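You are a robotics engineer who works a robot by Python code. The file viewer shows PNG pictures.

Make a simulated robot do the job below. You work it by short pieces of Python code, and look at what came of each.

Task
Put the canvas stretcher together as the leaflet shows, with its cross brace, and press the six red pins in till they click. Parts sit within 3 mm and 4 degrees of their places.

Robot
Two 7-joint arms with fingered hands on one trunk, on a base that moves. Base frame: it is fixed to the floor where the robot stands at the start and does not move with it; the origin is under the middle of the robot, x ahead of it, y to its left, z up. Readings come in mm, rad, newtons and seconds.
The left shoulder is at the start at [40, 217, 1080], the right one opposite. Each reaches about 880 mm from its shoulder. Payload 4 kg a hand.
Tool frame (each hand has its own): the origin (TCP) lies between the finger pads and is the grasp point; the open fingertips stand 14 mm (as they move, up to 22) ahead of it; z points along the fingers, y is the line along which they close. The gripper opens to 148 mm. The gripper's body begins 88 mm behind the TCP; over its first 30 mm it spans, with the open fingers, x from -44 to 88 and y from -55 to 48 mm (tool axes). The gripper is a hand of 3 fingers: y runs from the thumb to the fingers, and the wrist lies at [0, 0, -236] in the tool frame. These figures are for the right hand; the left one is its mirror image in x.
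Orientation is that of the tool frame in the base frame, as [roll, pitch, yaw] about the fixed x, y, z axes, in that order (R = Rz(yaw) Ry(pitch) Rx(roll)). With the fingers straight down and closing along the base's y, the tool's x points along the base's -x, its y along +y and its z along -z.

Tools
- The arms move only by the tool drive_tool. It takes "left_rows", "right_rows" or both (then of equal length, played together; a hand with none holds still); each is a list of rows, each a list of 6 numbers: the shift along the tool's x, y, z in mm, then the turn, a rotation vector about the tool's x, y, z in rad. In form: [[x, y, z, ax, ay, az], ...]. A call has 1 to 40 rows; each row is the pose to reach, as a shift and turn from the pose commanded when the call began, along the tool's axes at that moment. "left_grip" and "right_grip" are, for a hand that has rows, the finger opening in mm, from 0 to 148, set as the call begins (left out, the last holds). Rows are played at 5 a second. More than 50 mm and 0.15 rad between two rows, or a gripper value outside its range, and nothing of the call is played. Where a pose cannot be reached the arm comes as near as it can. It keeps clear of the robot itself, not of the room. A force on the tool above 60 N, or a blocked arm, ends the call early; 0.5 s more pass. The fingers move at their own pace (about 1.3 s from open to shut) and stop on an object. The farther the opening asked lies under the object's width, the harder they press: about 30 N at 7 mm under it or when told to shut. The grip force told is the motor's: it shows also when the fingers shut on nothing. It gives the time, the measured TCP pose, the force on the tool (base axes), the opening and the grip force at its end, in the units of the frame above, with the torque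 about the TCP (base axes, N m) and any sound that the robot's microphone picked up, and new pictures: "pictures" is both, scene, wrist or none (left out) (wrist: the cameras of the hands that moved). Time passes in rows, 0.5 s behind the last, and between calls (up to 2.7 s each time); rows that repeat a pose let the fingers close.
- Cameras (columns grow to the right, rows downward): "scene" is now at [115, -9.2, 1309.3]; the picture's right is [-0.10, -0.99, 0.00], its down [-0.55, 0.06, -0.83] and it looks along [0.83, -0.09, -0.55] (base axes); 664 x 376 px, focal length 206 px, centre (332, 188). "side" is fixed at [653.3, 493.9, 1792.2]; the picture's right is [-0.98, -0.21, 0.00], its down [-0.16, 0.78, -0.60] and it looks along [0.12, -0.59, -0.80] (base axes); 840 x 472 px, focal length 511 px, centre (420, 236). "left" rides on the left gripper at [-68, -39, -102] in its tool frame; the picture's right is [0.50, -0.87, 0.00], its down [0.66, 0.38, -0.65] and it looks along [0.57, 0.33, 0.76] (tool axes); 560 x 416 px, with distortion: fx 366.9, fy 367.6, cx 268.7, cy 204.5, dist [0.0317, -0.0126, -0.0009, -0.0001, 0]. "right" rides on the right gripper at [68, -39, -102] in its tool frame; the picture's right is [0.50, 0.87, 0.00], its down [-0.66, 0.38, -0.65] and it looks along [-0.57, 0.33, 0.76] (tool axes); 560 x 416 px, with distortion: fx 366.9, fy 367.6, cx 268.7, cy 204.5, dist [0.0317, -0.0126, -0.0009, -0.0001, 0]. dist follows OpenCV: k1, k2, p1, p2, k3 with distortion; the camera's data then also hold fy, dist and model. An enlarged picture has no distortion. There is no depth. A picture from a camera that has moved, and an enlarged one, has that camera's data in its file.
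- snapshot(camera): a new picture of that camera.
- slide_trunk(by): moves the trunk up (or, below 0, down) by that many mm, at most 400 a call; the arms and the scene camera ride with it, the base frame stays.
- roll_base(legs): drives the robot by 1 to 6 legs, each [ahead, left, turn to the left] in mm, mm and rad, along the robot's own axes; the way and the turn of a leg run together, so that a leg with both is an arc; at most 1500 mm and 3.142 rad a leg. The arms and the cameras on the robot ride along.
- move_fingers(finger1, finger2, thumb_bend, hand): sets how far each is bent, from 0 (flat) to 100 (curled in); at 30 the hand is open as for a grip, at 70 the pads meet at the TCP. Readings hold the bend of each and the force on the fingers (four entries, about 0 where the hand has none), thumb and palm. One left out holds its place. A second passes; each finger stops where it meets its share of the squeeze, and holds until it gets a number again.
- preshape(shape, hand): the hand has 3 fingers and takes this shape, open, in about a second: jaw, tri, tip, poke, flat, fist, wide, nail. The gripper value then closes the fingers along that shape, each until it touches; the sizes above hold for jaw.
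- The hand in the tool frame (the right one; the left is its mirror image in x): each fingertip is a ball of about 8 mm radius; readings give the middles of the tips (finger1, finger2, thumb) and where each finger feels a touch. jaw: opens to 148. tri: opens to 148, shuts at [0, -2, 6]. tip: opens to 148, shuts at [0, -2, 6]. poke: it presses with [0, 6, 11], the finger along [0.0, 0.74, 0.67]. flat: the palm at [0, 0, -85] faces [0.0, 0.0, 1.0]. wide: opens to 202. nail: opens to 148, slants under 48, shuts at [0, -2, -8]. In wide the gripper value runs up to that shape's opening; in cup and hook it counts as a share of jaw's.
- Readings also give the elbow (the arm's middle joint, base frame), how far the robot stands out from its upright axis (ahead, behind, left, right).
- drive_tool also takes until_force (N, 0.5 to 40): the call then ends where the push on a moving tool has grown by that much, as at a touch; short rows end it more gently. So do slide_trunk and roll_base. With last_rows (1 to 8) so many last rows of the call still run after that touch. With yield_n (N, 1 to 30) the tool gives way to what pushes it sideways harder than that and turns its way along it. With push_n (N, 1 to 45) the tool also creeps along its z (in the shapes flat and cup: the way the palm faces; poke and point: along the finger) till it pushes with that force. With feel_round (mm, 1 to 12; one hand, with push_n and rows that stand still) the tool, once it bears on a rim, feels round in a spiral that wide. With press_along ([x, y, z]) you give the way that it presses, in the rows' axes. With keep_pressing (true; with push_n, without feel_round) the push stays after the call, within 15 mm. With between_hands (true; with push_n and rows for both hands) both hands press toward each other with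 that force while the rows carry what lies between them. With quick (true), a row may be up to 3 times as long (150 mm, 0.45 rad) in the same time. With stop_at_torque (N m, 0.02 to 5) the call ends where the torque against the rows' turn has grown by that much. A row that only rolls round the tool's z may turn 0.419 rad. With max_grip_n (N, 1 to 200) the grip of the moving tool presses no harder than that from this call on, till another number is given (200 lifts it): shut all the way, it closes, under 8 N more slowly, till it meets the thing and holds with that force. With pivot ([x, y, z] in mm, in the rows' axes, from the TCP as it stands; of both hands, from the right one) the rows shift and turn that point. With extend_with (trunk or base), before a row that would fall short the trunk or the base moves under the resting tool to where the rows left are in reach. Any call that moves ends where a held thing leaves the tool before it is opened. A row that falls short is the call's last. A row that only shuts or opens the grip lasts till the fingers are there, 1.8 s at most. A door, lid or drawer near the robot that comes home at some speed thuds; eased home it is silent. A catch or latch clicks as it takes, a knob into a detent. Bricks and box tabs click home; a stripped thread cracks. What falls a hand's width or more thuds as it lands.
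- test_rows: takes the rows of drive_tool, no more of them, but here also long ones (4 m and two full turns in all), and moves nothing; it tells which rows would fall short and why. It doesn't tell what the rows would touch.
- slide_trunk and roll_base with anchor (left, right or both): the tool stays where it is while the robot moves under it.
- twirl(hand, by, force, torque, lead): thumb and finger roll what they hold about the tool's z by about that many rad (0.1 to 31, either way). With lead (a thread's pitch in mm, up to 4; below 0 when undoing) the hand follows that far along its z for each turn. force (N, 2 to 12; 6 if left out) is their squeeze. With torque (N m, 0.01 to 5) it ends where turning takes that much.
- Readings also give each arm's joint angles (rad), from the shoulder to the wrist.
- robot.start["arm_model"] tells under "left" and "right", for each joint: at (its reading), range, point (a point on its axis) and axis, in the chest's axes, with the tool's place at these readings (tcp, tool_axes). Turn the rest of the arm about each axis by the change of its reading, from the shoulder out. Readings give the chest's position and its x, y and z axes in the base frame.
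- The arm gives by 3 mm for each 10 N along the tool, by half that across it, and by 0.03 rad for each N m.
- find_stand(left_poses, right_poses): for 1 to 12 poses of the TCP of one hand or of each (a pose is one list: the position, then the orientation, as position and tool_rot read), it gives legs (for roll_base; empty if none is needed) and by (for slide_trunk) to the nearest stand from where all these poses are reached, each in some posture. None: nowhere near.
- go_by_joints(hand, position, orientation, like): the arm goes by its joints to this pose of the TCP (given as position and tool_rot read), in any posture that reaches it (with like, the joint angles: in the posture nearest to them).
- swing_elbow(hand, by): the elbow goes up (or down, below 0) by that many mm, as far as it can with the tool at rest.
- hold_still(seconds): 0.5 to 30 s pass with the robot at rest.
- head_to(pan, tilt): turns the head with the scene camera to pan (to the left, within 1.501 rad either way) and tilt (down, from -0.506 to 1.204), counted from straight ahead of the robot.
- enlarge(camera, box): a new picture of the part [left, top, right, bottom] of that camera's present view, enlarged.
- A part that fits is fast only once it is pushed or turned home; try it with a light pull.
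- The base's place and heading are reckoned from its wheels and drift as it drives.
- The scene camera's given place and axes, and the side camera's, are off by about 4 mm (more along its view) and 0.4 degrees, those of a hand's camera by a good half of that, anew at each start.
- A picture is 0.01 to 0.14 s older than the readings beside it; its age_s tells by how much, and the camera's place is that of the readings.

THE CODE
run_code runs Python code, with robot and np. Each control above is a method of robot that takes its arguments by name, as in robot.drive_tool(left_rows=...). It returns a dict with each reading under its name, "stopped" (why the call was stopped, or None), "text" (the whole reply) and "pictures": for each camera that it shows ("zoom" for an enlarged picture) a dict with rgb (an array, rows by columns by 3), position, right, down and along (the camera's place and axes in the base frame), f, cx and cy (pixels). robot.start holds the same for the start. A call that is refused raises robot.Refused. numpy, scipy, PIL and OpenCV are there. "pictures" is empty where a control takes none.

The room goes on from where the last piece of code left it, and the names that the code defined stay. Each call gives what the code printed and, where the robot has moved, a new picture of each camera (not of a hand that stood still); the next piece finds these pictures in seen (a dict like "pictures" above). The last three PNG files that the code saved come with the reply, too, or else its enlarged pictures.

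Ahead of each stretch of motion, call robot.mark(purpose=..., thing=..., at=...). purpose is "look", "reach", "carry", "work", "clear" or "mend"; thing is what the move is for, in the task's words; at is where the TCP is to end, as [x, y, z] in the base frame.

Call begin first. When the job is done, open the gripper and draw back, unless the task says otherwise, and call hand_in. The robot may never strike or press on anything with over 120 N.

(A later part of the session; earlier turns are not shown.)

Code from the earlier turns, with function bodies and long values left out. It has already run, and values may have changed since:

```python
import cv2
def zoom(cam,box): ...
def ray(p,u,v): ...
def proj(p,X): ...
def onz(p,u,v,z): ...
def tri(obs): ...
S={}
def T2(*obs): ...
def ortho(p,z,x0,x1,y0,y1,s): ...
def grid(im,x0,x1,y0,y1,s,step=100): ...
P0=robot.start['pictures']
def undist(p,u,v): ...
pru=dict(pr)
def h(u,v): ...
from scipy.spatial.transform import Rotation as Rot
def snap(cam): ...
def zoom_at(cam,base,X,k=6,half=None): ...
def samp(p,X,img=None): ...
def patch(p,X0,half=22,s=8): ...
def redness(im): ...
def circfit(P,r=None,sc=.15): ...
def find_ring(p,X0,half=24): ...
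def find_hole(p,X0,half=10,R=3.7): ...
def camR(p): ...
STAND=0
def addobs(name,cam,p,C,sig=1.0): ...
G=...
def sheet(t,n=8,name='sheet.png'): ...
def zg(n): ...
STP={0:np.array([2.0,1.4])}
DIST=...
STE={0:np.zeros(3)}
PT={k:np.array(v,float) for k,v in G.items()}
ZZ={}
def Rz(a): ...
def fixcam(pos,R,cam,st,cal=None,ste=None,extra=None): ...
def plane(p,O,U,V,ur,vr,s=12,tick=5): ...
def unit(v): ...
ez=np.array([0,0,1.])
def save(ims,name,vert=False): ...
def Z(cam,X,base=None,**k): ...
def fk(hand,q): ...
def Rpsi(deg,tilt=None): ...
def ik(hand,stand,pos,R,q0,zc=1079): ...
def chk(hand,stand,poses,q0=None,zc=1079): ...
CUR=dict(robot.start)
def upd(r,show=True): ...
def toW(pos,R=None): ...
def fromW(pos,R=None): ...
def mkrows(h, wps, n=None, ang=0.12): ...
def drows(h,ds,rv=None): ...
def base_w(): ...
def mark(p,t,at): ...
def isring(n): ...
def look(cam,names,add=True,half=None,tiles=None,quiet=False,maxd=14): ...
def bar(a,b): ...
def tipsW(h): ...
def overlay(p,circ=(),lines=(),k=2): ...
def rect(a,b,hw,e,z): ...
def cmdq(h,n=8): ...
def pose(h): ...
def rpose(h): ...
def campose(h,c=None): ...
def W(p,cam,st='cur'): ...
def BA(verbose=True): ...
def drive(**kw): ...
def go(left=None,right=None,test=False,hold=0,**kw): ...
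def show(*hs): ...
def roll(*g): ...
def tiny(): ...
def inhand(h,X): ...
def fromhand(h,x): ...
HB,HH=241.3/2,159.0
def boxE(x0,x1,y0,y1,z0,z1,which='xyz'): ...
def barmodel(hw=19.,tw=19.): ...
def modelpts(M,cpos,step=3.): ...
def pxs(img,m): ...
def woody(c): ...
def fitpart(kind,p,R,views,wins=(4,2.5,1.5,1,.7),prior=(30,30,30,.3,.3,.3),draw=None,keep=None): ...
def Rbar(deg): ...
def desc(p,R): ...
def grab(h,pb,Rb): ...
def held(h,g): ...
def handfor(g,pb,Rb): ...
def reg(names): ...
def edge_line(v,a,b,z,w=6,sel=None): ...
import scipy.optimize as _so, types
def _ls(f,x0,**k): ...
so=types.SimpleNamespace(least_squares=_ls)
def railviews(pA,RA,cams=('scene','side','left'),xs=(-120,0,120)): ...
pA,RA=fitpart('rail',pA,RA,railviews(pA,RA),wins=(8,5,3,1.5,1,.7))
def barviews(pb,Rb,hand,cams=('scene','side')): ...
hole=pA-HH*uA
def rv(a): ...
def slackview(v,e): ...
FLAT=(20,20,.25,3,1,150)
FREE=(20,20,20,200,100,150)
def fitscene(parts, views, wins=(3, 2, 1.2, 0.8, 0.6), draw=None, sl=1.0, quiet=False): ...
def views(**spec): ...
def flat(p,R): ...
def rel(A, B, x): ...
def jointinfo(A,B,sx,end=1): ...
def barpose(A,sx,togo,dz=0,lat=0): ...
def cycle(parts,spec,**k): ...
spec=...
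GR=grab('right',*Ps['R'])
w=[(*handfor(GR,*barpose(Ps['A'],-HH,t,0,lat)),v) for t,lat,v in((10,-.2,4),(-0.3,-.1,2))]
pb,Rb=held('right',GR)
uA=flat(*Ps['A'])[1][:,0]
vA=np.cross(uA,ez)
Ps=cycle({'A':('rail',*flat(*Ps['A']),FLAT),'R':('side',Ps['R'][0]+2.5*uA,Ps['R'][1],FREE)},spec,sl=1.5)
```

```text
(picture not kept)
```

```python
r=drive(right_rows=drows('right',[1.1*uA]))
mark('clear','side bar',pose('right')[0]+[0,0,60])
r=upd(robot.move_fingers(finger1=44,finger2=44,thumb_bend=54,hand='right'))
SLI={'left':np.array([-.4,.07,-3.3,8,-1,-6.8])}
_views=views
def views(**spec): return [slackview(v,SLI[v['cam']]) if v['cam'] in SLI else v for v in _views(**spec)]
Ps=cycle({'A':('rail',*flat(*Ps['A']),FLAT),'R':('side',*flat(*Ps['R']),FLAT)},spec,sl=1.5); jointinfo(Ps['A'],Ps['R'],-HH); print(rel(Ps['A'],Ps['R'],[-HB,0,0]))
show()
ql=CUR['left_joint angles']
for M2 in[(190,-60,-50),(185,-40,-40)]:
    q=chk('left',M2,[([620,-250,1000],181),([850,0,980],180),([953,30,874],181),([700,-150,960],230),([563,-250,866],272.8),([610,-250,866],272.8),([570,-410,866],272.8),([615,-405,866],272.8)],ql)
tiny()
```

```text
t 40.4 stopped None ["right joints allow a turn about the tool's z of: [1.222, -5.411]"]
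t 41.8 stopped None []
inl 0.98 {('right', 'A'): 411, ('right', 'R'): 220, ('left', 'A'): 255, ('left', 'R'): 134, ('scene', 'A'): 416, ('scene', 'R'): 231, ('side', 'A'): 229, ('side', 'R'): 74}
  slack left [-0.19  0.13  0.15  0.98 -0.12 -0.44]
  slack right [-1.45  0.54  1.66 -0.64  3.55 -1.96]
  slack scene [ 0.52  0.24 -0.07  0.07  0.21  0.25]
  slack side [-0.11 -0.4  -0.12  0.06 -0.02 -0.  ]
  A c [ 730.29 -393.47  858.94] yaw 92.80 pitch(+x end up) -0.02 roll(+y side up) -0.06
  R c [ 617.92 -559.16  858.59] yaw 3.47 pitch(+x end up) -0.01 roll(+y side up) -0.16
  joint: along rail 0.41  to go -0.32  height -0.42 | square err 0.67 deg, roll -0.14, pitch -0.07
[-161.43  240.97   -0.14]
left [ 725.04 -450.58  866.8 ] psi 181.55 tilt [-0.  0.] | read-cmd [-0.84  1.04 -1.7 ] [ 5.04 -1.47 -4.03] F [-0.2, -0.2, 1.1] T [-0.03, 0.02, 0.0] gap 43.6 3.5 
   tips [[-28.6, 17.8, 5.7], [29.6, 15.1, 4.5], [-0.5, -34.7, 4.0]] ff [1.5, 1.8, 0.0, 0.0, 3.4, 0.0] q [1.62, 0.162, -1.567, 1.279, -2.173, 1.948, 0.499]
right [ 618.37 -557.69  868.85] psi 93.40 tilt [ -6.69 112.72] | read-cmd [-0.64  0.12 -0.15] [-3.68  1.81 -3.56] F [-0.3, -0.3, 1.0] T [-0.04, 0.02, 0.01] gap 65.3 0.9 
   tips [[48.9, 28.2, 5.7], [-49.1, 28.4, 6.3], [-0.4, -34.6, 6.3]] ff [0.1, 0.0, 0.0, 0.0, 1.7, 0.0] q [1.541, 0.564, -1.436, 1.936, -2.154, 1.929, 2.271]
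left (190, -60, -50) [620, -250, 1000] 181 err 0.0 2.01 0.78 -1.65 1.97 -1.88 2.05 1.39 elbow [ 725.93    5.79 1198.44]
left (190, -60, -50) [850, 0, 980] 180 err 0.0 2.29 1.40 -1.97 1.63 -2.34 2.39 0.19 elbow [ 701.56  220.25 1129.1 ]
left (190, -60, -50) [953, 30, 874] 181 err 0.0 1.83 1.33 -1.83 1.16 -2.14 1.94 0.09 elbow [ 720.87  185.27 1102.46]
left (190, -60, -50) [700, -150, 960] 230 err 0.0 1.99 1.13 -1.72 2.05 -2.02 2.10 1.95 elbow [ 733.12  123.85 1151.46]
left (190, -60, -50) [563, -250, 866] 272.8 err 0.0 1.26 0.66 -1.09 2.22 -2.60 2.52 2.98 elbow [ 726.97  -46.85 1002.07]
left (190, -60, -50) [610, -250, 866] 272.8 err 0.0 1.30 0.76 -1.13 2.11 -2.53 2.41 2.88 elbow [ 737.1   -15.85 1017.47]
left (190, -60, -50) [570, -410, 866] 272.8 err 0.0 1.43 0.34 -1.28 1.60 -2.53 2.28 2.88 elbow [ 679.79 -160.93 1038.61]
left (190, -60, -50) [615, -405, 866] 272.8 err 0.0 1.46 0.41 -1.33 1.52 -2.45 2.20 2.81 elbow [ 693.89 -141.66 1051.75]
left (185, -40, -40) [620, -250, 1000] 181 err 0.0 1.97 0.51 -1.65 1.74 -1.87 2.00 1.28 elbow [ 688.91   19.27 1207.77]
left (185, -40, -40) [850, 0, 980] 180 err 0.0 2.09 1.08 -1.92 1.46 -2.07 2.12 0.32 elbow [ 688.26  223.11 1169.81]
left (185, -40, -40) [953, 30, 874] 181 err 0.0 1.74 0.97 -1.83 0.93 -2.02 1.87 0.06 elbow [ 712.71  172.47 1113.1 ]
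left (185, -40, -40) [700, -150, 960] 230 err 0.0 1.92 0.83 -1.70 1.85 -1.97 2.00 1.92 elbow [ 709.05  128.07 1170.39]
left (185, -40, -40) [563, -250, 866] 272.8 err 0.0 1.36 0.44 -1.23 1.99 -2.54 2.39 2.92 elbow [ 696.82  -18.39 1020.94]
left (185, -40, -40) [610, -250, 866] 272.8 err 0.0 1.41 0.51 -1.28 1.88 -2.48 2.29 2.83 elbow [ 705.9     3.95 1035.48]
left (185, -40, -40) [570, -410, 866] 272.8 err 0.0 1.51 0.06 -1.40 1.28 -2.40 2.12 2.79 elbow [ 631.63 -140.   1064.74]
left (185, -40, -40) [615, -405, 866] 272.8 err 0.0 1.55 0.11 -1.47 1.19 -2.30 2.04 2.71 elbow [ 642.1  -127.88 1078.59]
at 42 s; pictures: scene, right, side, t.png
```

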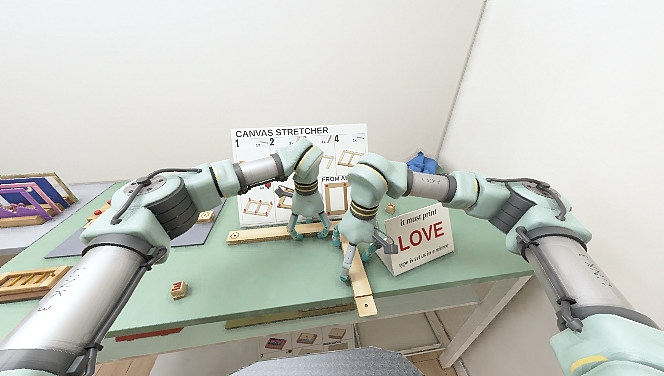

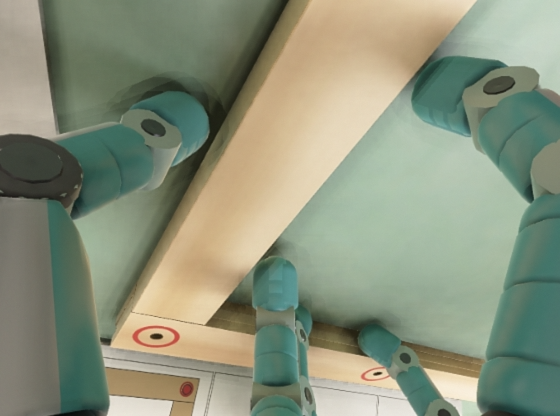

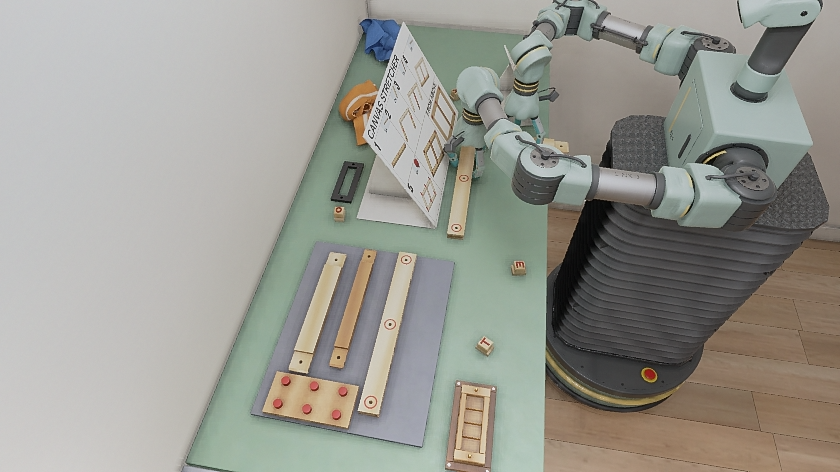

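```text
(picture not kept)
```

```python
def ikz(hand,stand,pos,R,q0,ez_,zc=1079):
    Q=Rz(np.radians(stand[2])); p=Q.T@(np.array(pos,float)-[stand[0],stand[1],zc])-[5,0,0]; Rr=Q.T@R
    def f(q):
        t,Rq,pts,_=fk(hand,q); return np.concatenate([t-p,200*Rot.from_matrix(Rq@Rr.T).as_rotvec(),[pts[3][2]+zc-ez_]])
    s=_so.least_squares(f,q0); return s.x,np.linalg.norm(s.fun)
for M2 in[(185,-40,-40),(200,-110,-32),(160,-330,3)]:
  for pos in([563,-250,866],[570,-410,866]):
    q=np.array([1.36,.44,-1.23,1.99,-2.54,2.39,2.92])
    for e in(1030,1090,1150,1210,1270):
        q,er=ikz('left',M2,pos,Rpsi(272.8),q,e); print(M2,pos,e,q,round(er,1))
```

```text
(185, -40, -40) [563, -250, 866] 1030 [ 1.39  0.45 -1.27  1.99 -2.48  2.33  2.97] 0.0
(185, -40, -40) [563, -250, 866] 1090 [ 1.59  0.48 -1.53  1.99 -2.17  1.96  3.19] 0.0
(185, -40, -40) [563, -250, 866] 1150 [ 1.79  0.46 -1.79  1.99 -1.93  1.65  3.31] 0.0
(185, -40, -40) [563, -250, 866] 1210 [ 1.99  0.39 -2.06  1.99 -1.69  1.35  3.38] 0.0
(185, -40, -40) [563, -250, 866] 1270 [ 2.18  0.26 -2.33  1.99 -1.41  1.02  3.37] 0.0
(185, -40, -40) [570, -410, 866] 1030 [ 1.4   0.03 -1.2   1.28 -2.73  2.37  2.61] 0.0
(185, -40, -40) [570, -410, 866] 1090 [ 1.59  0.07 -1.54  1.28 -2.2   1.97  2.88] 0.0
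(185, -40, -40) [570, -410, 866] 1150 [ 1.78  0.05 -1.87  1.28 -1.76  1.63  3.  ] 0.0
(185, -40, -40) [570, -410, 866] 1210 [ 1.98 -0.06 -2.25  1.28 -1.26  1.3   2.98] 0.0
(185, -40, -40) [570, -410, 866] 1270 [ 2.23 -0.38 -2.86  1.33 -0.26  0.97  2.53] 7.9
(200, -110, -32) [563, -250, 866] 1030 [ 1.4   0.43 -1.28  2.13 -2.44  2.32  3.  ] 0.0
(200, -110, -32) [563, -250, 866] 1090 [ 1.59  0.46 -1.52  2.13 -2.16  1.96  3.21] 0.0
(200, -110, -32) [563, -250, 866] 1150 [ 1.79  0.45 -1.77  2.13 -1.95  1.66  3.33] 0.0
(200, -110, -32) [563, -250, 866] 1210 [ 1.99  0.39 -2.01  2.13 -1.75  1.36  3.41] 0.0
(200, -110, -32) [563, -250, 866] 1270 [ 2.18  0.28 -2.26  2.13 -1.51  1.03  3.43] 0.0
(200, -110, -32) [570, -410, 866] 1030 [ 1.41  0.04 -1.27  1.51 -2.63  2.35  2.72] 0.0
(200, -110, -32) [570, -410, 866] 1090 [ 1.59  0.07 -1.53  1.51 -2.19  1.97  2.97] 0.0
(200, -110, -32) [570, -410, 866] 1150 [ 1.78  0.05 -1.8   1.51 -1.84  1.64  3.1 ] 0.0
(200, -110, -32) [570, -410, 866] 1210 [ 1.97 -0.02 -2.09  1.51 -1.46  1.32  3.12] 0.0
(200, -110, -32) [570, -410, 866] 1270 [ 2.2  -0.22 -2.47  1.51 -0.83  0.97  2.92] 0.0
(160, -330, 3) [563, -250, 866] 1030 [ 1.4   0.39 -1.28  2.02 -2.47  2.32  2.32] 0.0
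(160, -330, 3) [563, -250, 866] 1090 [ 1.59  0.42 -1.53  2.02 -2.17  1.96  2.53] 0.0
(160, -330, 3) [563, -250, 866] 1150 [ 1.79  0.4  -1.77  2.02 -1.93  1.65  2.65] 0.0
(160, -330, 3) [563, -250, 866] 1210 [ 1.98  0.34 -2.02  2.02 -1.71  1.35  2.72] 0.0
(160, -330, 3) [563, -250, 866] 1270 [ 2.17  0.22 -2.28  2.02 -1.43  1.02  2.72] 0.0
(160, -330, 3) [570, -410, 866] 1030 [ 1.41 -0.05 -1.31  1.65 -2.58  2.34  2.36] 0.0
(160, -330, 3) [570, -410, 866] 1090 [ 1.59 -0.02 -1.53  1.65 -2.19  1.97  2.6 ] 0.0
(160, -330, 3) [570, -410, 866] 1150 [ 1.77 -0.04 -1.75  1.65 -1.87  1.64  2.72] 0.0
(160, -330, 3) [570, -410, 866] 1210 [ 1.97 -0.09 -1.98  1.65 -1.54  1.33  2.76] 0.0
(160, -330, 3) [570, -410, 866] 1270 [ 2.19 -0.23 -2.26  1.65 -1.07  0.99  2.65] 0.0
at 42 s; pictures: none, as the robot has not moved
```

```python
qr=CUR['right_joint angles']; LS=(220,170,35)
q=chk('right',LS,[([594,316,1010],128),([850,100,960],181),([953,30,874],181),([750,-80,950],140),([563,-235,866],92.8),([610,-235,866],92.8),([570,-400,866],92.8),([885,7,874],181),([815,42,874],121)],qr)
mark('clear','first rail',[510,-215,1050])
r=upd(robot.move_fingers(finger1=50,finger2=50,thumb_bend=53,hand='left'))
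pl,Rl=pose('left'); pr_,Rr_=pose('right')
go(left=[(pl+[-.5,0,26],Rl,14),(pl+[-25,15,80],Rl,32),([510,-215,1050],Rpsi(160),42)],
   right=[(pr_+[0,0,24],Rr_,10),(pr_+[-5,5,60],Rr_,16),([580,-545,1010],Rpsi(110),14)])
show()
spec2=dict(scene=[(pA+90*uA,6),(pA-90*uA,6),(pb-60*vA,5)],side=[(pA-60*vA,3)],right=[(0,1)])
Ps=cycle({'A':('rail',*flat(*Ps['A']),FLAT),'R':('side',*flat(*Ps['R']),FLAT)},spec2,sl=1.5); jointinfo(Ps['A'],Ps['R'],-HH); print(rel(Ps['A'],Ps['R'],[-HB,0,0]))
tiny()
```

```text
right (220, 170, 35) [594, 316, 1010] 128 err 0.0 1.96 0.51 -1.50 2.00 -1.83 2.04 2.35 elbow [ 716.41   67.64 1208.92]
right (220, 170, 35) [850, 100, 960] 181 err 0.0 2.04 1.08 -1.89 1.61 -2.04 2.05 0.40 elbow [ 701.6  -134.19 1161.77]
right (220, 170, 35) [953, 30, 874] 181 err 0.0 1.77 1.06 -1.83 1.13 -2.04 1.87 0.06 elbow [ 716.57 -118.69 1114.11]
right (220, 170, 35) [750, -80, 950] 140 err 0.0 1.04 1.69 -0.74 2.02 -2.22 2.30 0.85 elbow [ 579.72 -288.28 1110.59]
right (220, 170, 35) [563, -235, 866] 92.8 err 0.0 1.51 2.46 -1.48 2.35 -2.13 1.93 1.40 elbow [ 305.59 -343.27 1096.36]
right (220, 170, 35) [610, -235, 866] 92.8 err 0.0 1.39 2.33 -1.46 2.24 -2.04 1.79 1.49 elbow [ 355.29 -347.4  1124.24]
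right (220, 170, 35) [570, -400, 866] 92.8 err 0.0 1.18 2.49 -1.60 1.77 -1.74 1.48 0.94 elbow [ 311.73 -330.11 1181.93]
right (220, 170, 35) [885, 7, 874] 181 err 0.0 1.77 1.27 -1.75 1.53 -2.14 1.94 0.22 elbow [ 682.76 -185.55 1102.8 ]
right (220, 170, 35) [815, 42, 874] 121 err 0.0 1.76 1.31 -1.71 1.85 -2.15 1.96 1.54 elbow [ 673.88 -198.8  1098.91]
t 43.3 stopped None []
t 47.4 stopped None ["left joints allow a turn about the tool's z of: [3.142, -3.142]", "right joints allow a turn about the tool's z of: [1.396, -4.887]"]
left [ 510. -215. 1050.] psi 160.00 tilt [0. 0.] | read-cmd [-1.61  3.69 -0.3 ] [ 1.92  5.25 -0.87] F [0.1, -0.2, -0.6] T [0.0, 0.02, -0.01] gap 58.5 0.2 
   tips [[-39.0, 23.0, 5.2], [39.0, 23.4, 6.1], [0.2, -37.9, 5.9]] ff [0.1, 0.0, 0.0, 0.1, 0.0, 0.0] q [2.086, 0.942, -1.447, 2.147, -1.871, 2.334, 0.082]
right [ 580. -545. 1010.] psi 110.00 tilt [-0.  0.] | read-cmd [-1.68  0.58 -0.1 ] [0.56 0.2  0.79] F [-0.4, 0.8, -0.5] T [0.02, 0.01, -0.03] gap 67.1 0.0 
   tips [[48.9, 28.2, 5.7], [-49.1, 28.4, 6.3], [0.0, -38.1, 5.9]] ff [0.0, 0.0, 0.0, 0.1, 0.0, 0.0] q [1.892, 0.468, -1.421, 1.913, -1.958, 2.166, 1.969]
inl 1.00 {('scene', 'A'): 731, ('scene', 'R'): 285, ('side', 'A'): 321, ('side', 'R'): 216, ('right', 'A'): 355, ('right', 'R'): 35}
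  slack right [-0.25  0.76  0.43  0.47  3.09  2.03]
  slack scene [0.24 0.12 0.16 0.04 0.27 0.13]
  slack side [-0.18 -0.31 -0.01 -0.06  0.03 -0.06]
  A c [ 730.15 -393.56  859.  ] yaw 92.79 pitch(+x end up) -0.01 roll(+y side up) -0.13
  R c [ 617.76 -559.44  858.49] yaw 3.43 pitch(+x end up) -0.02 roll(+y side up) -0.24
  joint: along rail 0.14  to go -0.31  height -0.59 | square err 0.64 deg, roll -0.22, pitch -0.15
[-161.56  240.97    0.04]
at 47 s; pictures: scene, right, left, side, t.png
```

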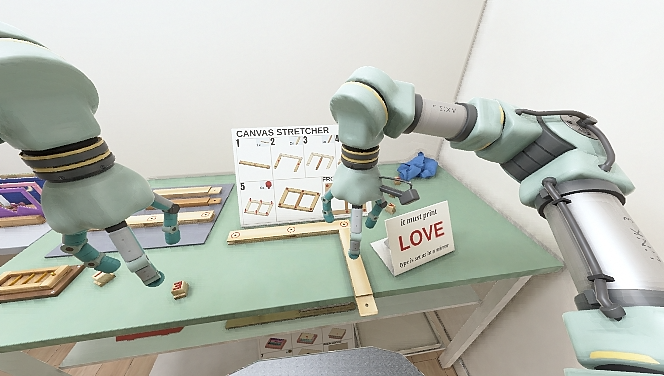

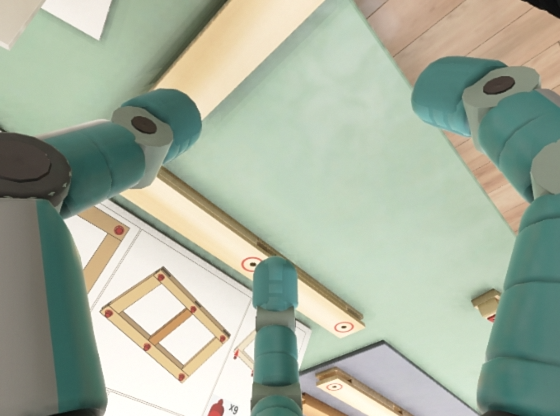

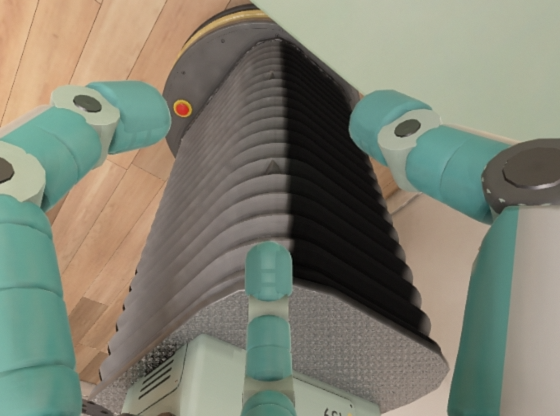

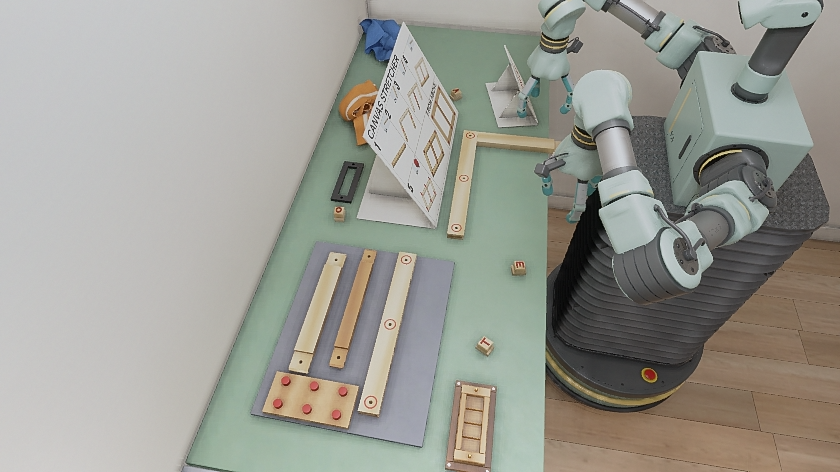

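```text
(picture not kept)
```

```python
sl_=W(S['sc_low'],'scene',0)
for nm,uv in dict(frontleft_top=(141,313),frontright_top=(200,305),backright_top=(232,301)).items():
    print(nm,[onz(sl_,*h(*uv),z)[:2] if False else onz(sl_,uv[0]/2,uv[1]/2,z)[:2] for z in(800,780,760)])
print('foot',[onz(sl_,u/2,v/2,0)[:2] for u,v in[(402,668),(395,682)]])
pr0=P0['right']
print('foot (hand cam)',[onz(pru,*undist(pr0,u,v),0)[:2] for u,v in[(354,70),(358,62),(368,66)]])
print('edge lines',[[onz(pru,*undist(pr0,u,v),z)[:2] for z in(650,700,750)] for u,v in[(411,205),(422,209),(447,221)]])
im=cv2.resize(pr0['rgb'][40:240,320:500],None,fx=3,fy=3,interpolation=cv2.INTER_CUBIC); save([im],'a.png')
```

```text
frontleft_top [array([501.94, 310.85]), array([517.12, 323.4 ]), array([532.31, 335.95])]
frontright_top [array([504.3 , 273.44]), array([519.58, 284.52]), array([534.86, 295.6 ])]
backright_top [array([505.33, 252.78]), array([520.65, 263.05]), array([535.97, 273.33])]
foot [array([553.52, 282.99]), array([540.09, 289.32])]
foot (hand cam) [array([545.92, 291.06]), array([518.44, 285.86]), array([512.3 , 323.39])]
edge lines [[array([574.53, 321.81]), array([549.78, 278.11]), array([525.03, 234.41])], [array([571.33, 350.15]), array([546.85, 304.05]), array([522.37, 257.95])], [array([570.04, 423.14]), array([545.67, 370.86]), array([521.3 , 318.58])]]
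at 47 s; pictures: a.png
```

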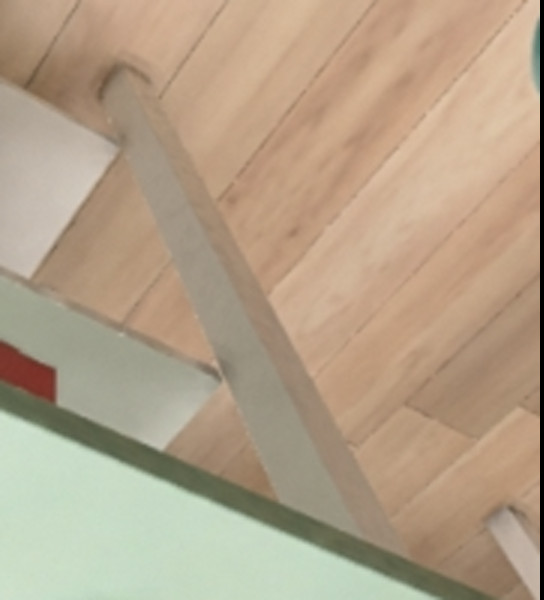

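```python
def setrings(A,tag):
    ns=[]
    for s,x in(('l',HH),('m',0),('r',-HH)):
        n=f'rA_{s}{tag}'; PT[n]=A[0]+A[1]@[x,0,8.9]; ns.append(n)
    DIST.extend([(ns[0],ns[1],'h'),(ns[1],ns[2],'h')]); return ns
NA=setrings(Ps['A'],'2'); MAT=[k for k in G if k[:2] in('rB','br','s2')]
for c_ in('scene','side','right'): look(c_,NA+MAT,quiet=True)
mark('reach','second side bar',[953,30,874])
r=roll((220,175,24))
r=upd(robot.head_to(pan=-0.9,tilt=0.62))
reg(NA+MAT)
for c_ in('scene','right'): print(c_,list(look(c_,NA+MAT,quiet=True)))
BA(); show('right'); tiny()
```

```text
t 51.5 stopped None []
base [223.9, 185.2, 0.426] chest [228.8, 183.9, 1077.8]
t 53.0 stopped None []
Traceback (most recent call last):
  File "code47", line 12, in <module>
    reg(NA+MAT)
    ~~~^^^^^^^^
  File "code33", line 7, in reg
    s=so.least_squares(f,np.zeros(3),loss='soft_l1',f_scale=.5); STE[STAND]=s.x*[1,1,1e-3]
  File "code34", line 4, in _ls
    if k.get('max_nfev')!=12: return _so.least_squares(f,x0,**k)
                                     ~~~~~~~~~~~~~~~~~^^^^^^^^^^
  File "code33", line 6, in <lambda>
    f=lambda e:((A-oo)@Rz(e[2]*1e-3).T+oo+[e[0],e[1],0]-B)[:,:2].ravel()
                 ~^~~
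ValueError: operands could not be broadcast together with shapes (0,) (3,)
at 53 s; pictures: scene, right, left, side, 514_zoom.png, 515_zoom.png, 516_zoom.png
```

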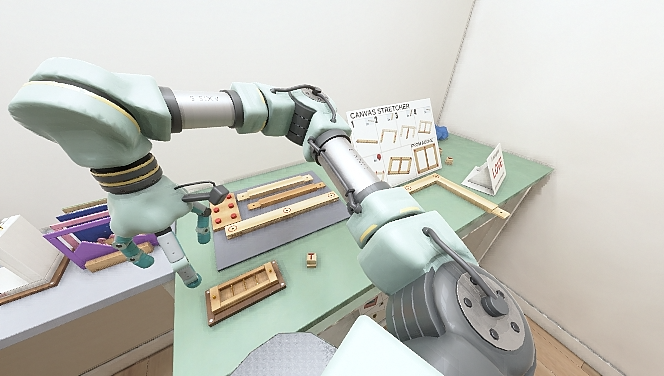

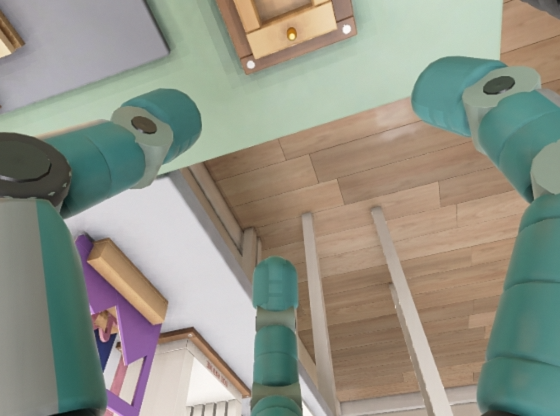

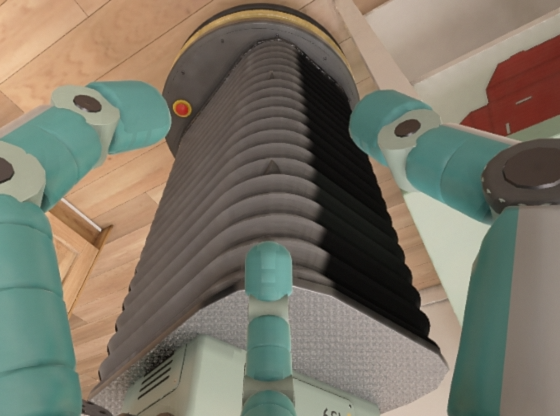

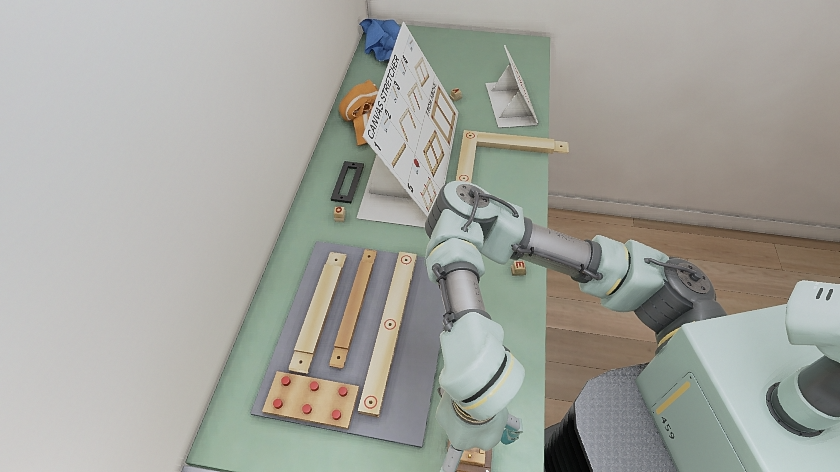

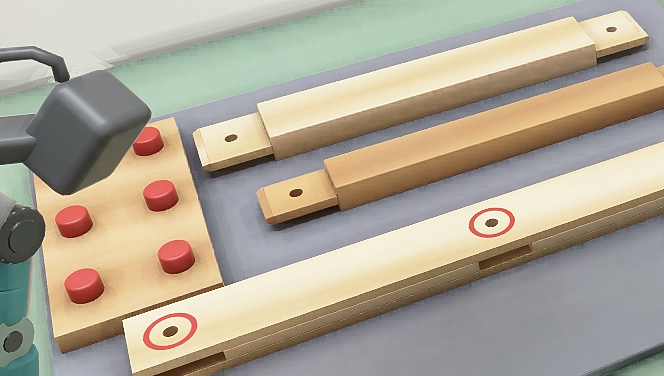

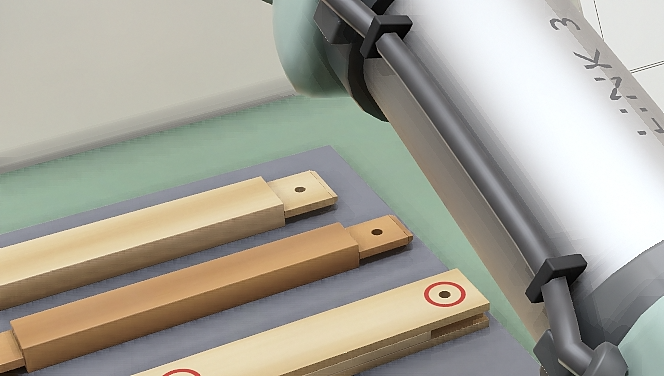

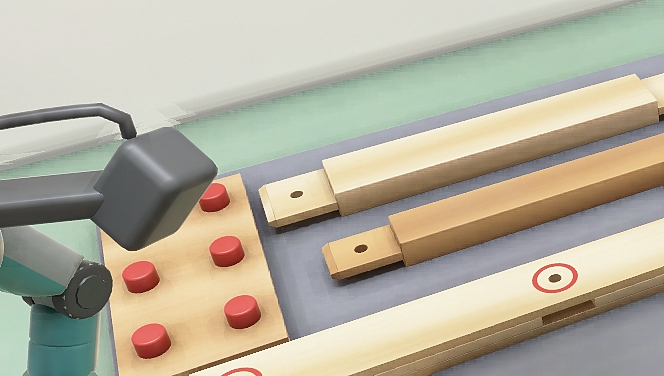

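```python
_reg=reg
def reg(names):
    b=W(snap('scene'),'scene'); A=[];B=[]
    for n in names:
        if not isring(n): continue
        r=find_ring(W(zoom_at('scene',b,PT[n],k=5),'scene'),PT[n],half=50)
        if r is not None and abs(r[1]-10.66)<.35 and r[2]<.15: A.append(fromW(r[0])); B.append(PT[n])
    A=np.array(A);B=np.array(B); oo=np.array([*STP[STAND],0])
    f=lambda e:np.append(((A-oo)@Rz(e[2]*1e-3).T+oo+[e[0],e[1],0]-B)[:,:2].ravel(),e[2]*.002)
    s=so.least_squares(f,np.zeros(3),loss='soft_l1',f_scale=.5); STE[STAND]=s.x*[1,1,1e-3]; print('coarse',s.x,len(A))
    _reg(names)
reg(NA+MAT)
for c_ in('scene','right'): print(c_,list(look(c_,NA+MAT,quiet=True)))
BA(); show('right'); print(base_w()); tiny()
```

```text
coarse [ -5.63  -4.45 -12.45] 5
reg 3 [ -5.61  -4.39 -12.46] {} 9
scene ['rA_m2', 'rA_r2', 'rB_r', 'rB_m', 'rB_l', 'br_r', 'br_l', 's2_r', 's2_l']
right []
cost 11.6 n 119 outl [] stand 3 [ -5.39  -4.22 -12.64]
scene [ 0.5  -0.65 -1.34  2.61 -1.3  -0.94] +- [0.98 1.32 1.54 0.64 1.98 1.36]
side [ 2.09 -0.14 -1.41  2.78 -3.33  1.05] +- [1.61 1.35 2.69 0.61 1.58 2.01]
left [-0.98 -0.26 -1.19  1.18 -0.78  0.36] +- [1.11 1.34 2.05 3.48 3.58 3.68]
right [-1.98 -0.85  0.84 -0.43 -2.61 -1.65] +- [0.74 1.24 1.27 1.77 2.18 2.18]
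{'railM': (875.7, 1.7), 'railT': (867.6, 1.7), 'tenM': (869.2, 1.7)} {'h': 159.11, 'b': 241.52}
right [ 631.98  262.13 1009.84] psi 132.97 tilt [1.41 1.66] | read-cmd [-0.72 -0.46  0.56] [-2.59  3.27  2.99] F [0.5, 0.2, -0.3] T [-0.01, 0.0, 0.01] gap 67.1 0.1 
   tips [[48.9, 28.2, 5.7], [-49.1, 28.4, 6.3], [0.0, -38.1, 5.9]] ff [0.0, 0.0, 0.0, 0.0, 0.0, 0.0] q [1.892, 0.469, -1.421, 1.913, -1.958, 2.168, 1.967]
(np.float64(218.50649879229627), np.float64(180.87552785216465), np.float64(0.4133626298954391))
at 53 s; pictures: t.png
```

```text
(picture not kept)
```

```python
c,u,a=bar('s2_l','s2_r'); n=np.cross(ez,u); tgt=c+9.6*n; psi=a+90; print(c,a)
mark('reach','second side bar',[tgt[0],tgt[1],874])
go(right=[([tgt[0]-45,tgt[1]+28,950],Rpsi(psi-6),42),([tgt[0],tgt[1],900],Rpsi(psi),22)],right_grip=68); show('right')
for c_ in('scene','right','side'): print(c_,{k:np.round(v-PT[k],1)[:2].tolist() for k,v in look(c_,MAT,quiet=True).items()})
BA(False); print((tipsW('right')-bar('s2_l','s2_r')[0])@n); tiny()
```

```text
[963.48  29.55 869.16] 91.3996386218178
t 57.0 stopped None ["right joints allow a turn about the tool's z of: [3.316, -2.793]"]
right [953.89  29.32 900.  ] psi 181.40 tilt [-0.  0.] | read-cmd [-0.73  0.66  0.4 ] [-3.17  6.51  3.72] F [0.0, -1.0, 0.0] T [0.0, -0.02, -0.03] gap 66.7 0.0 
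   tips [[36.1, 20.5, 6.4], [-35.7, 20.9, 5.6], [0.3, -42.4, 6.7]] ff [0.1, 0.0, 0.1, 0.1, 0.0, 0.1] q [1.792, 0.691, -1.887, 0.827, -1.939, 1.901, -0.124]
scene {'rB_r': [0.2, 0.0], 'rB_m': [0.2, 0.0], 'rB_l': [0.2, 0.1], 'br_r': [0.2, 0.0], 'br_l': [0.3, 0.1], 's2_r': [0.3, 0.0], 's2_l': [0.3, 0.0]}
right {'rB_m': [1.9, -1.8], 'rB_l': [2.0, -2.8], 's2_l': [0.5, -1.4]}
side {'rB_r': [-0.0, 0.1], 'rB_m': [-0.0, 0.1], 'rB_l': [-0.0, 0.1], 'br_r': [0.0, 0.1], 'br_l': [-0.0, 0.1], 's2_r': [0.0, 0.1], 's2_l': [-0.0, 0.1]}
cost 15.4 n 136 outl [] stand 3 [ -5.35  -4.32 -12.3 ]
right slack [-0.11  0.4   0.18 -0.24  3.6   0.13] read-cmd [-0.74  0.65  0.4 ]
[ 30.41  30.83 -32.48]
at 57 s; pictures: scene, right, side, t.png
```

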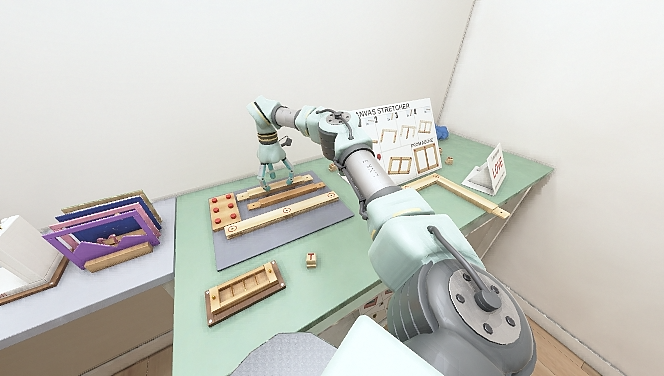

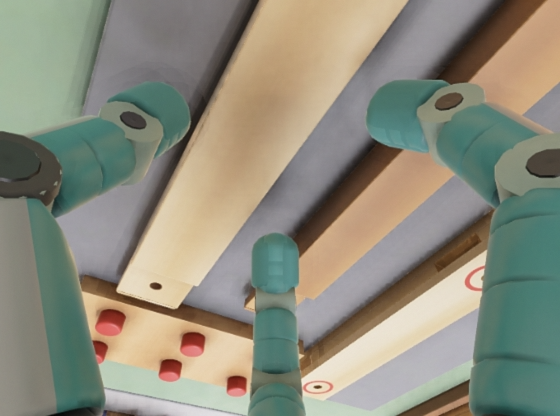

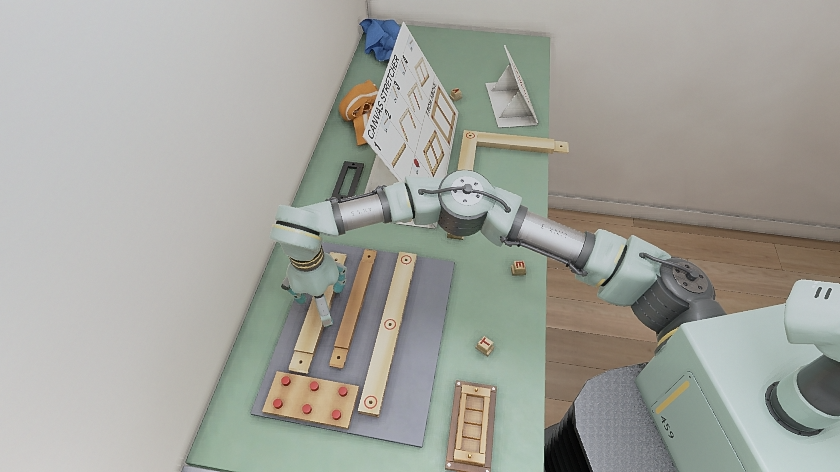

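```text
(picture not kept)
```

```python
zm=ZZ['railM']-17.8
pinpic=[Z('right',np.array(X,float),k=6) for X in([917,192,zm+16],[972,193,zm+16])]
save([p_['rgb'] for p_ in pinpic],'a.png')
p,R=pose('right')
go(right=[([p[0]-.3,p[1],zm+17.0],R,9)])
r=upd(robot.move_fingers(finger1=57,finger2=57,thumb_bend=56.5,hand='right')); show('right')
pb,Rb=c-[0,0,2.7],Rbar(a)
sp=dict(right=[(0,1),(PT['s2_l'],3)],scene=[(pb+70*u,6),(pb-70*u,6)],side=[(pb,3)])
cB,uB,aB=bar('rB_l','rB_r'); B0=(cB-[0,0,8.9],Rbar(aB)); FIX=(.2,.2,.2,1,1,1)
Q=cycle({'L':('side',pb,Rb,FREE),'B':('rail',*B0,FIX)},sp,wins=(5,3,2,1.2,.8,.6),sl=1.5); GL=grab('right',*Q['L']); print(GL[0])
```

```text
t 58.4 stopped None ["right joints allow a turn about the tool's z of: [3.142, -2.793]"]
t 59.8 stopped None []
right [953.68  29.47 874.64] psi 181.42 tilt [-0.  0.] | read-cmd [0.66 0.05 0.86] [-3.2   7.51  3.72] F [-0.3, -0.6, 0.9] T [0.0, 0.01, -0.02] gap 43.3 3.5 
   tips [[28.7, 16.9, 6.6], [-29.1, 17.6, 5.8], [-0.4, -33.9, 5.8]] ff [1.6, 1.6, 0.0, 0.1, 3.2, 0.0] q [1.745, 0.698, -1.868, 0.841, -1.934, 1.85, -0.087]
inl 0.99 {('right', 'L'): 169, ('right', 'B'): 126, ('scene', 'L'): 593, ('scene', 'B'): 554, ('side', 'L'): 255, ('side', 'B'): 384}
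  slack right [ 1.02 -0.31  1.84 -1.42  1.19  1.54]
  slack scene [ 0.48 -0.07 -0.13 -0.31  0.18 -0.13]
  slack side [ 0.01 -0.07 -0.07  0.04  0.08 -0.01]
  L c [962.79  29.15 866.29] yaw 91.46 pitch(+x end up) -0.00 roll(+y side up) -0.07
  B c [811.36  40.18 866.54] yaw 91.16 pitch(+x end up) 0.00 roll(+y side up) -0.03
[ 0.55 -9.11  8.35]
at 60 s; pictures: scene, right, side, a.png
```

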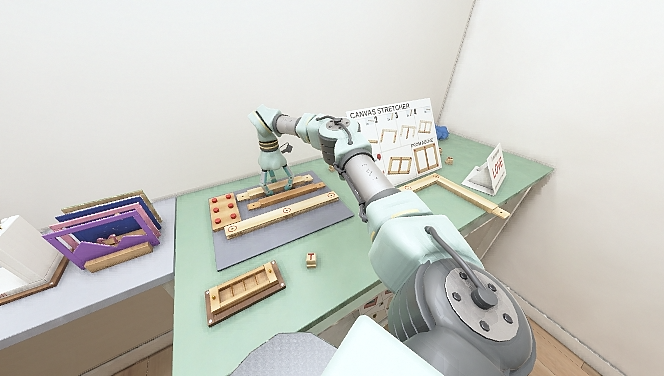

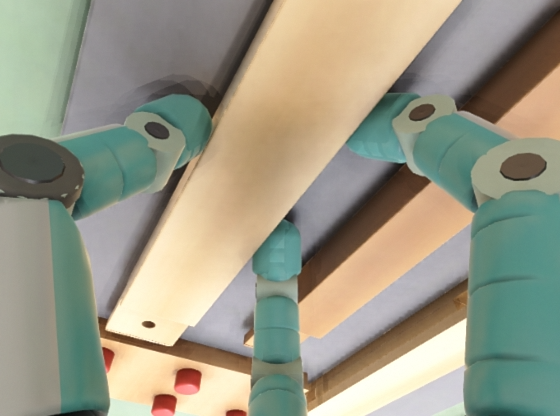

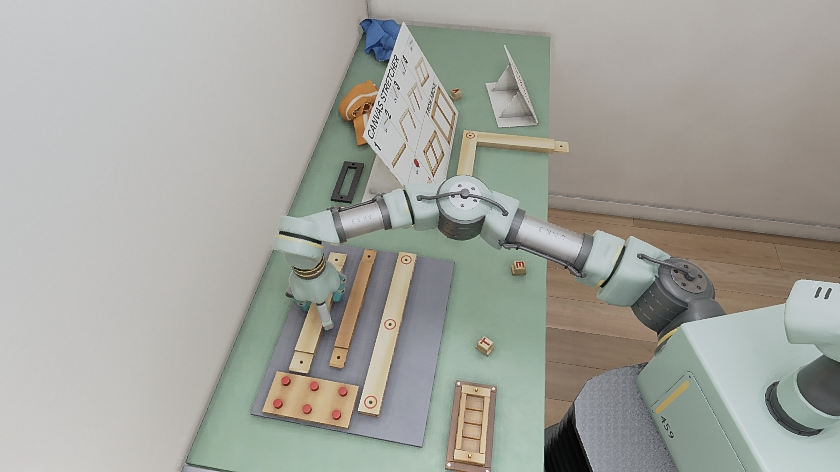

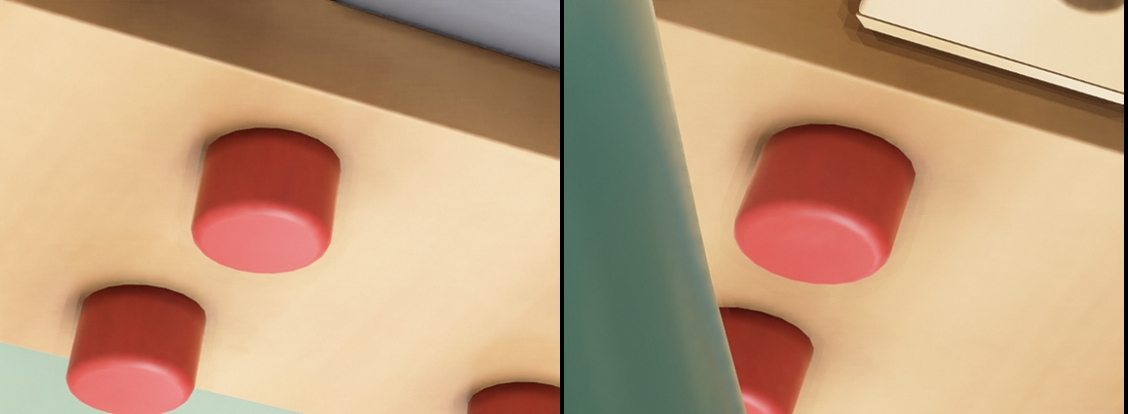

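```python
zt=ZZ['railT']-17.8
cA,uA,aA=bar(NA[0],NA[2]); A0=(cA-[0,0,8.9],Rbar(aA)); vA=np.cross(uA,ez); R0=Ps['R']
pT,RT=handfor(GL,*barpose(A0,HH,45,4,0.8)); print(pT)
p,R=pose('right')
mark('carry','second side bar',pT)
go(right=[(p+[0,0,9],R,7),(p+[-6,0,42],R,20),([770,-50,945],Rpsi(142),38),(pT+[8,8,50],RT,36),(pT,RT,13)]); show('right')
hole=A0[0]+HH*uA; Lb=held('right',GL)
sp=dict(right=[(0,1),(hole-25*vA,2.5)],scene=[(A0[0],5),(hole-30*vA,6),(Lb[0]-100*vA,6)],side=[(hole-150*vA,3),(A0[0],3)])
Ps=cycle({'A':('rail',*A0,FLAT),'L':('side',*Lb,FREE),'R':('side',*flat(*R0),FLAT)},sp,wins=(5,3,2,1.2,.8,.6),sl=1.5); jointinfo(Ps['A'],Ps['L'],HH); tiny()
```

```text
[ 557.19 -233.26  870.91]
t 65.1 stopped None ["right joints allow a turn about the tool's z of: [2.094, -4.712]"]
right [ 557.19 -233.26  870.91] psi 92.67 tilt [-0.    1.19] | read-cmd [-0.51  0.45 -0.11] [-1.98  3.96  2.63] F [1.3, 1.2, -0.5] T [0.03, 0.0, 0.01] gap 43.1 4.0 
   tips [[28.7, 16.9, 6.6], [-29.1, 17.6, 5.8], [-0.4, -33.9, 5.8]] ff [1.6, 1.6, 0.0, 0.0, 3.3, 0.0] q [1.824, 2.121, -1.566, 2.351, -2.351, 2.304, 1.325]
inl 0.99 {('right', 'A'): 163, ('right', 'L'): 175, ('scene', 'A'): 621, ('scene', 'L'): 325, ('scene', 'R'): 107, ('side', 'A'): 533, ('side', 'L'): 569, ('side', 'R'): 186}
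  slack right [-0.77  0.79  0.86 -3.03  5.68  4.49]
  slack scene [0.11 0.01 0.12 0.16 0.16 0.37]
  slack side [ 0.09 -0.22 -0.22  0.24 -0.05 -0.01]
  A c [ 730.3  -393.51  858.61] yaw 92.73 pitch(+x end up) -0.04 roll(+y side up) -0.15
  L c [ 555.86 -240.8   861.38] yaw 2.59 pitch(+x end up) 0.77 roll(+y side up) -0.41
  R c [ 617.59 -558.7   858.51] yaw 3.44 pitch(+x end up) -0.00 roll(+y side up) -0.08
  joint: along rail 1.55  to go 46.32  height 4.63 | square err -0.13 deg, roll -0.37, pitch 0.63
at 65 s; pictures: scene, right, side, t.png
```

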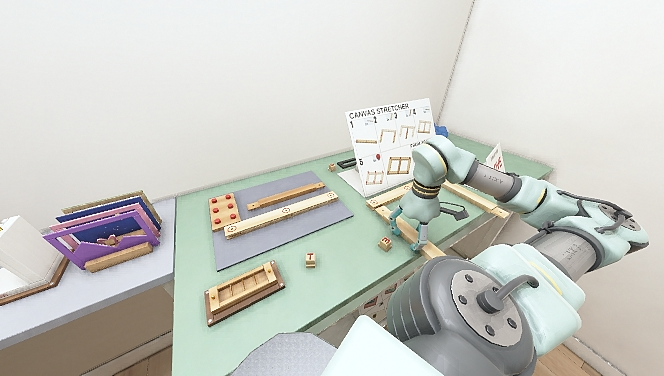

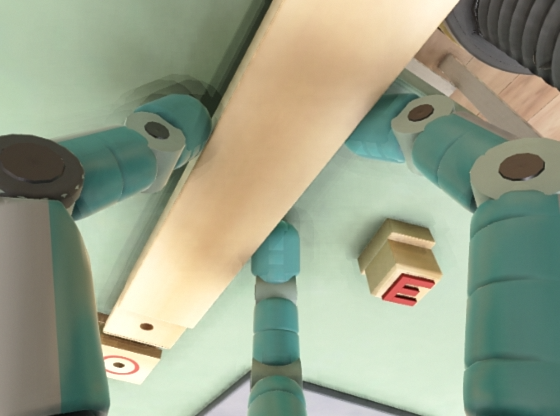

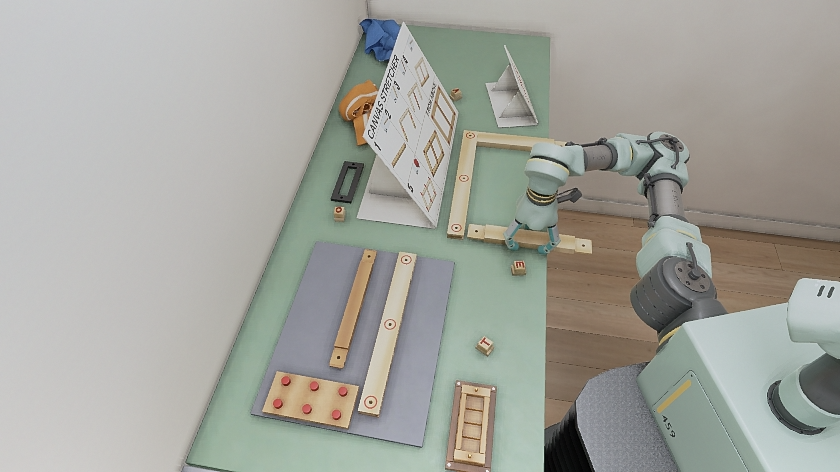

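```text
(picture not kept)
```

```python
GL=grab('right',*Ps['L'])
w=[(*handfor(GL,*barpose(Ps['A'],HH,t,dz,.7)),v) for t,dz,v in((42.5,0.1,3),(22,0.1,5))]
mark('work','second side bar',w[-1][0])
go(right=w); show('right')
Ps=cycle({'A':('rail',*flat(*Ps['A']),FLAT),'L':('side',*held('right',GL),FREE),'R':('side',*flat(*Ps['R']),FLAT)},sp,sl=1.5); jointinfo(Ps['A'],Ps['L'],HH); tiny()
```

```text
t 67.0 stopped None ["right joints allow a turn about the tool's z of: [2.094, -4.712]"]
right [ 581.65 -233.29  868.21] psi 92.81 tilt [-13.83   7.68] | read-cmd [ 0.72 -0.83  0.69] [-5.72 -0.72  0.28] F [0.3, 0.8, -0.8] T [0.01, 0.02, 0.0] gap 43.1 3.4 
   tips [[28.7, 16.9, 6.6], [-29.1, 17.6, 5.8], [-0.4, -33.9, 5.8]] ff [1.5, 1.8, 0.1, 0.0, 3.3, 0.0] q [1.826, 2.056, -1.597, 2.278, -2.344, 2.274, 1.335]
inl 0.96 {('right', 'A'): 116, ('right', 'L'): 172, ('scene', 'A'): 328, ('scene', 'L'): 351, ('scene', 'R'): 134, ('side', 'A'): 291, ('side', 'L'): 550, ('side', 'R'): 138}
  slack right [-0.37 -0.27  1.23 -1.87  2.56  3.27]
  slack scene [-0.29  0.39  0.42  0.45 -0.52 -0.11]
  slack side [ 0.38 -0.32 -0.16  0.21 -0.12  0.1 ]
  A c [ 732.01 -393.41  858.53] yaw 92.53 pitch(+x end up) -0.07 roll(+y side up) -0.01
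  L c [ 580.21 -241.81  858.9 ] yaw 2.80 pitch(+x end up) -0.06 roll(+y side up) -0.00
  R c [ 618.43 -559.01  858.51] yaw 3.28 pitch(+x end up) -0.00 roll(+y side up) -0.11
  joint: along rail -0.27  to go 24.31  height 0.46 | square err 0.27 deg, roll 0.07, pitch -0.07
at 67 s; pictures: scene, right, side, t.png
```

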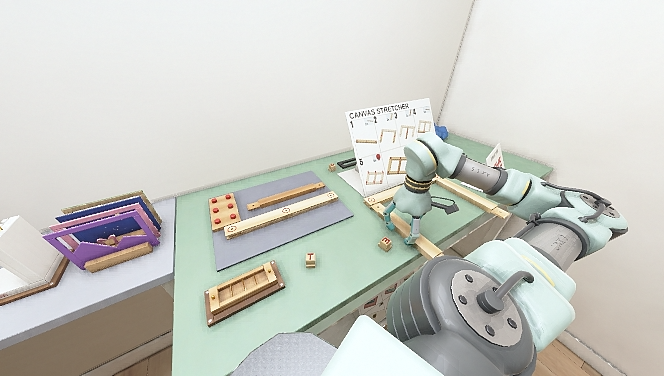

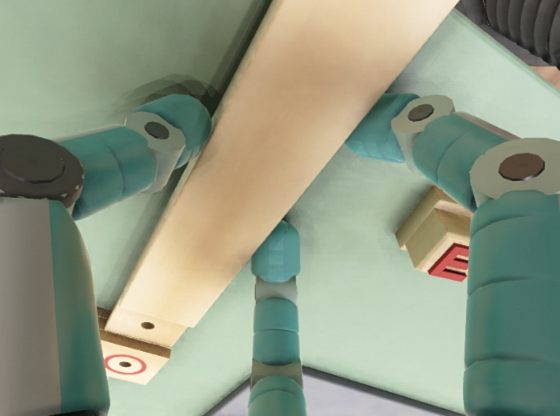

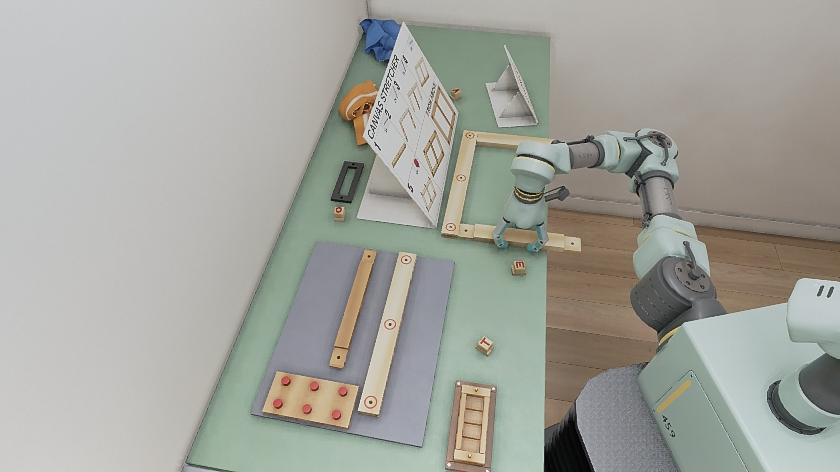

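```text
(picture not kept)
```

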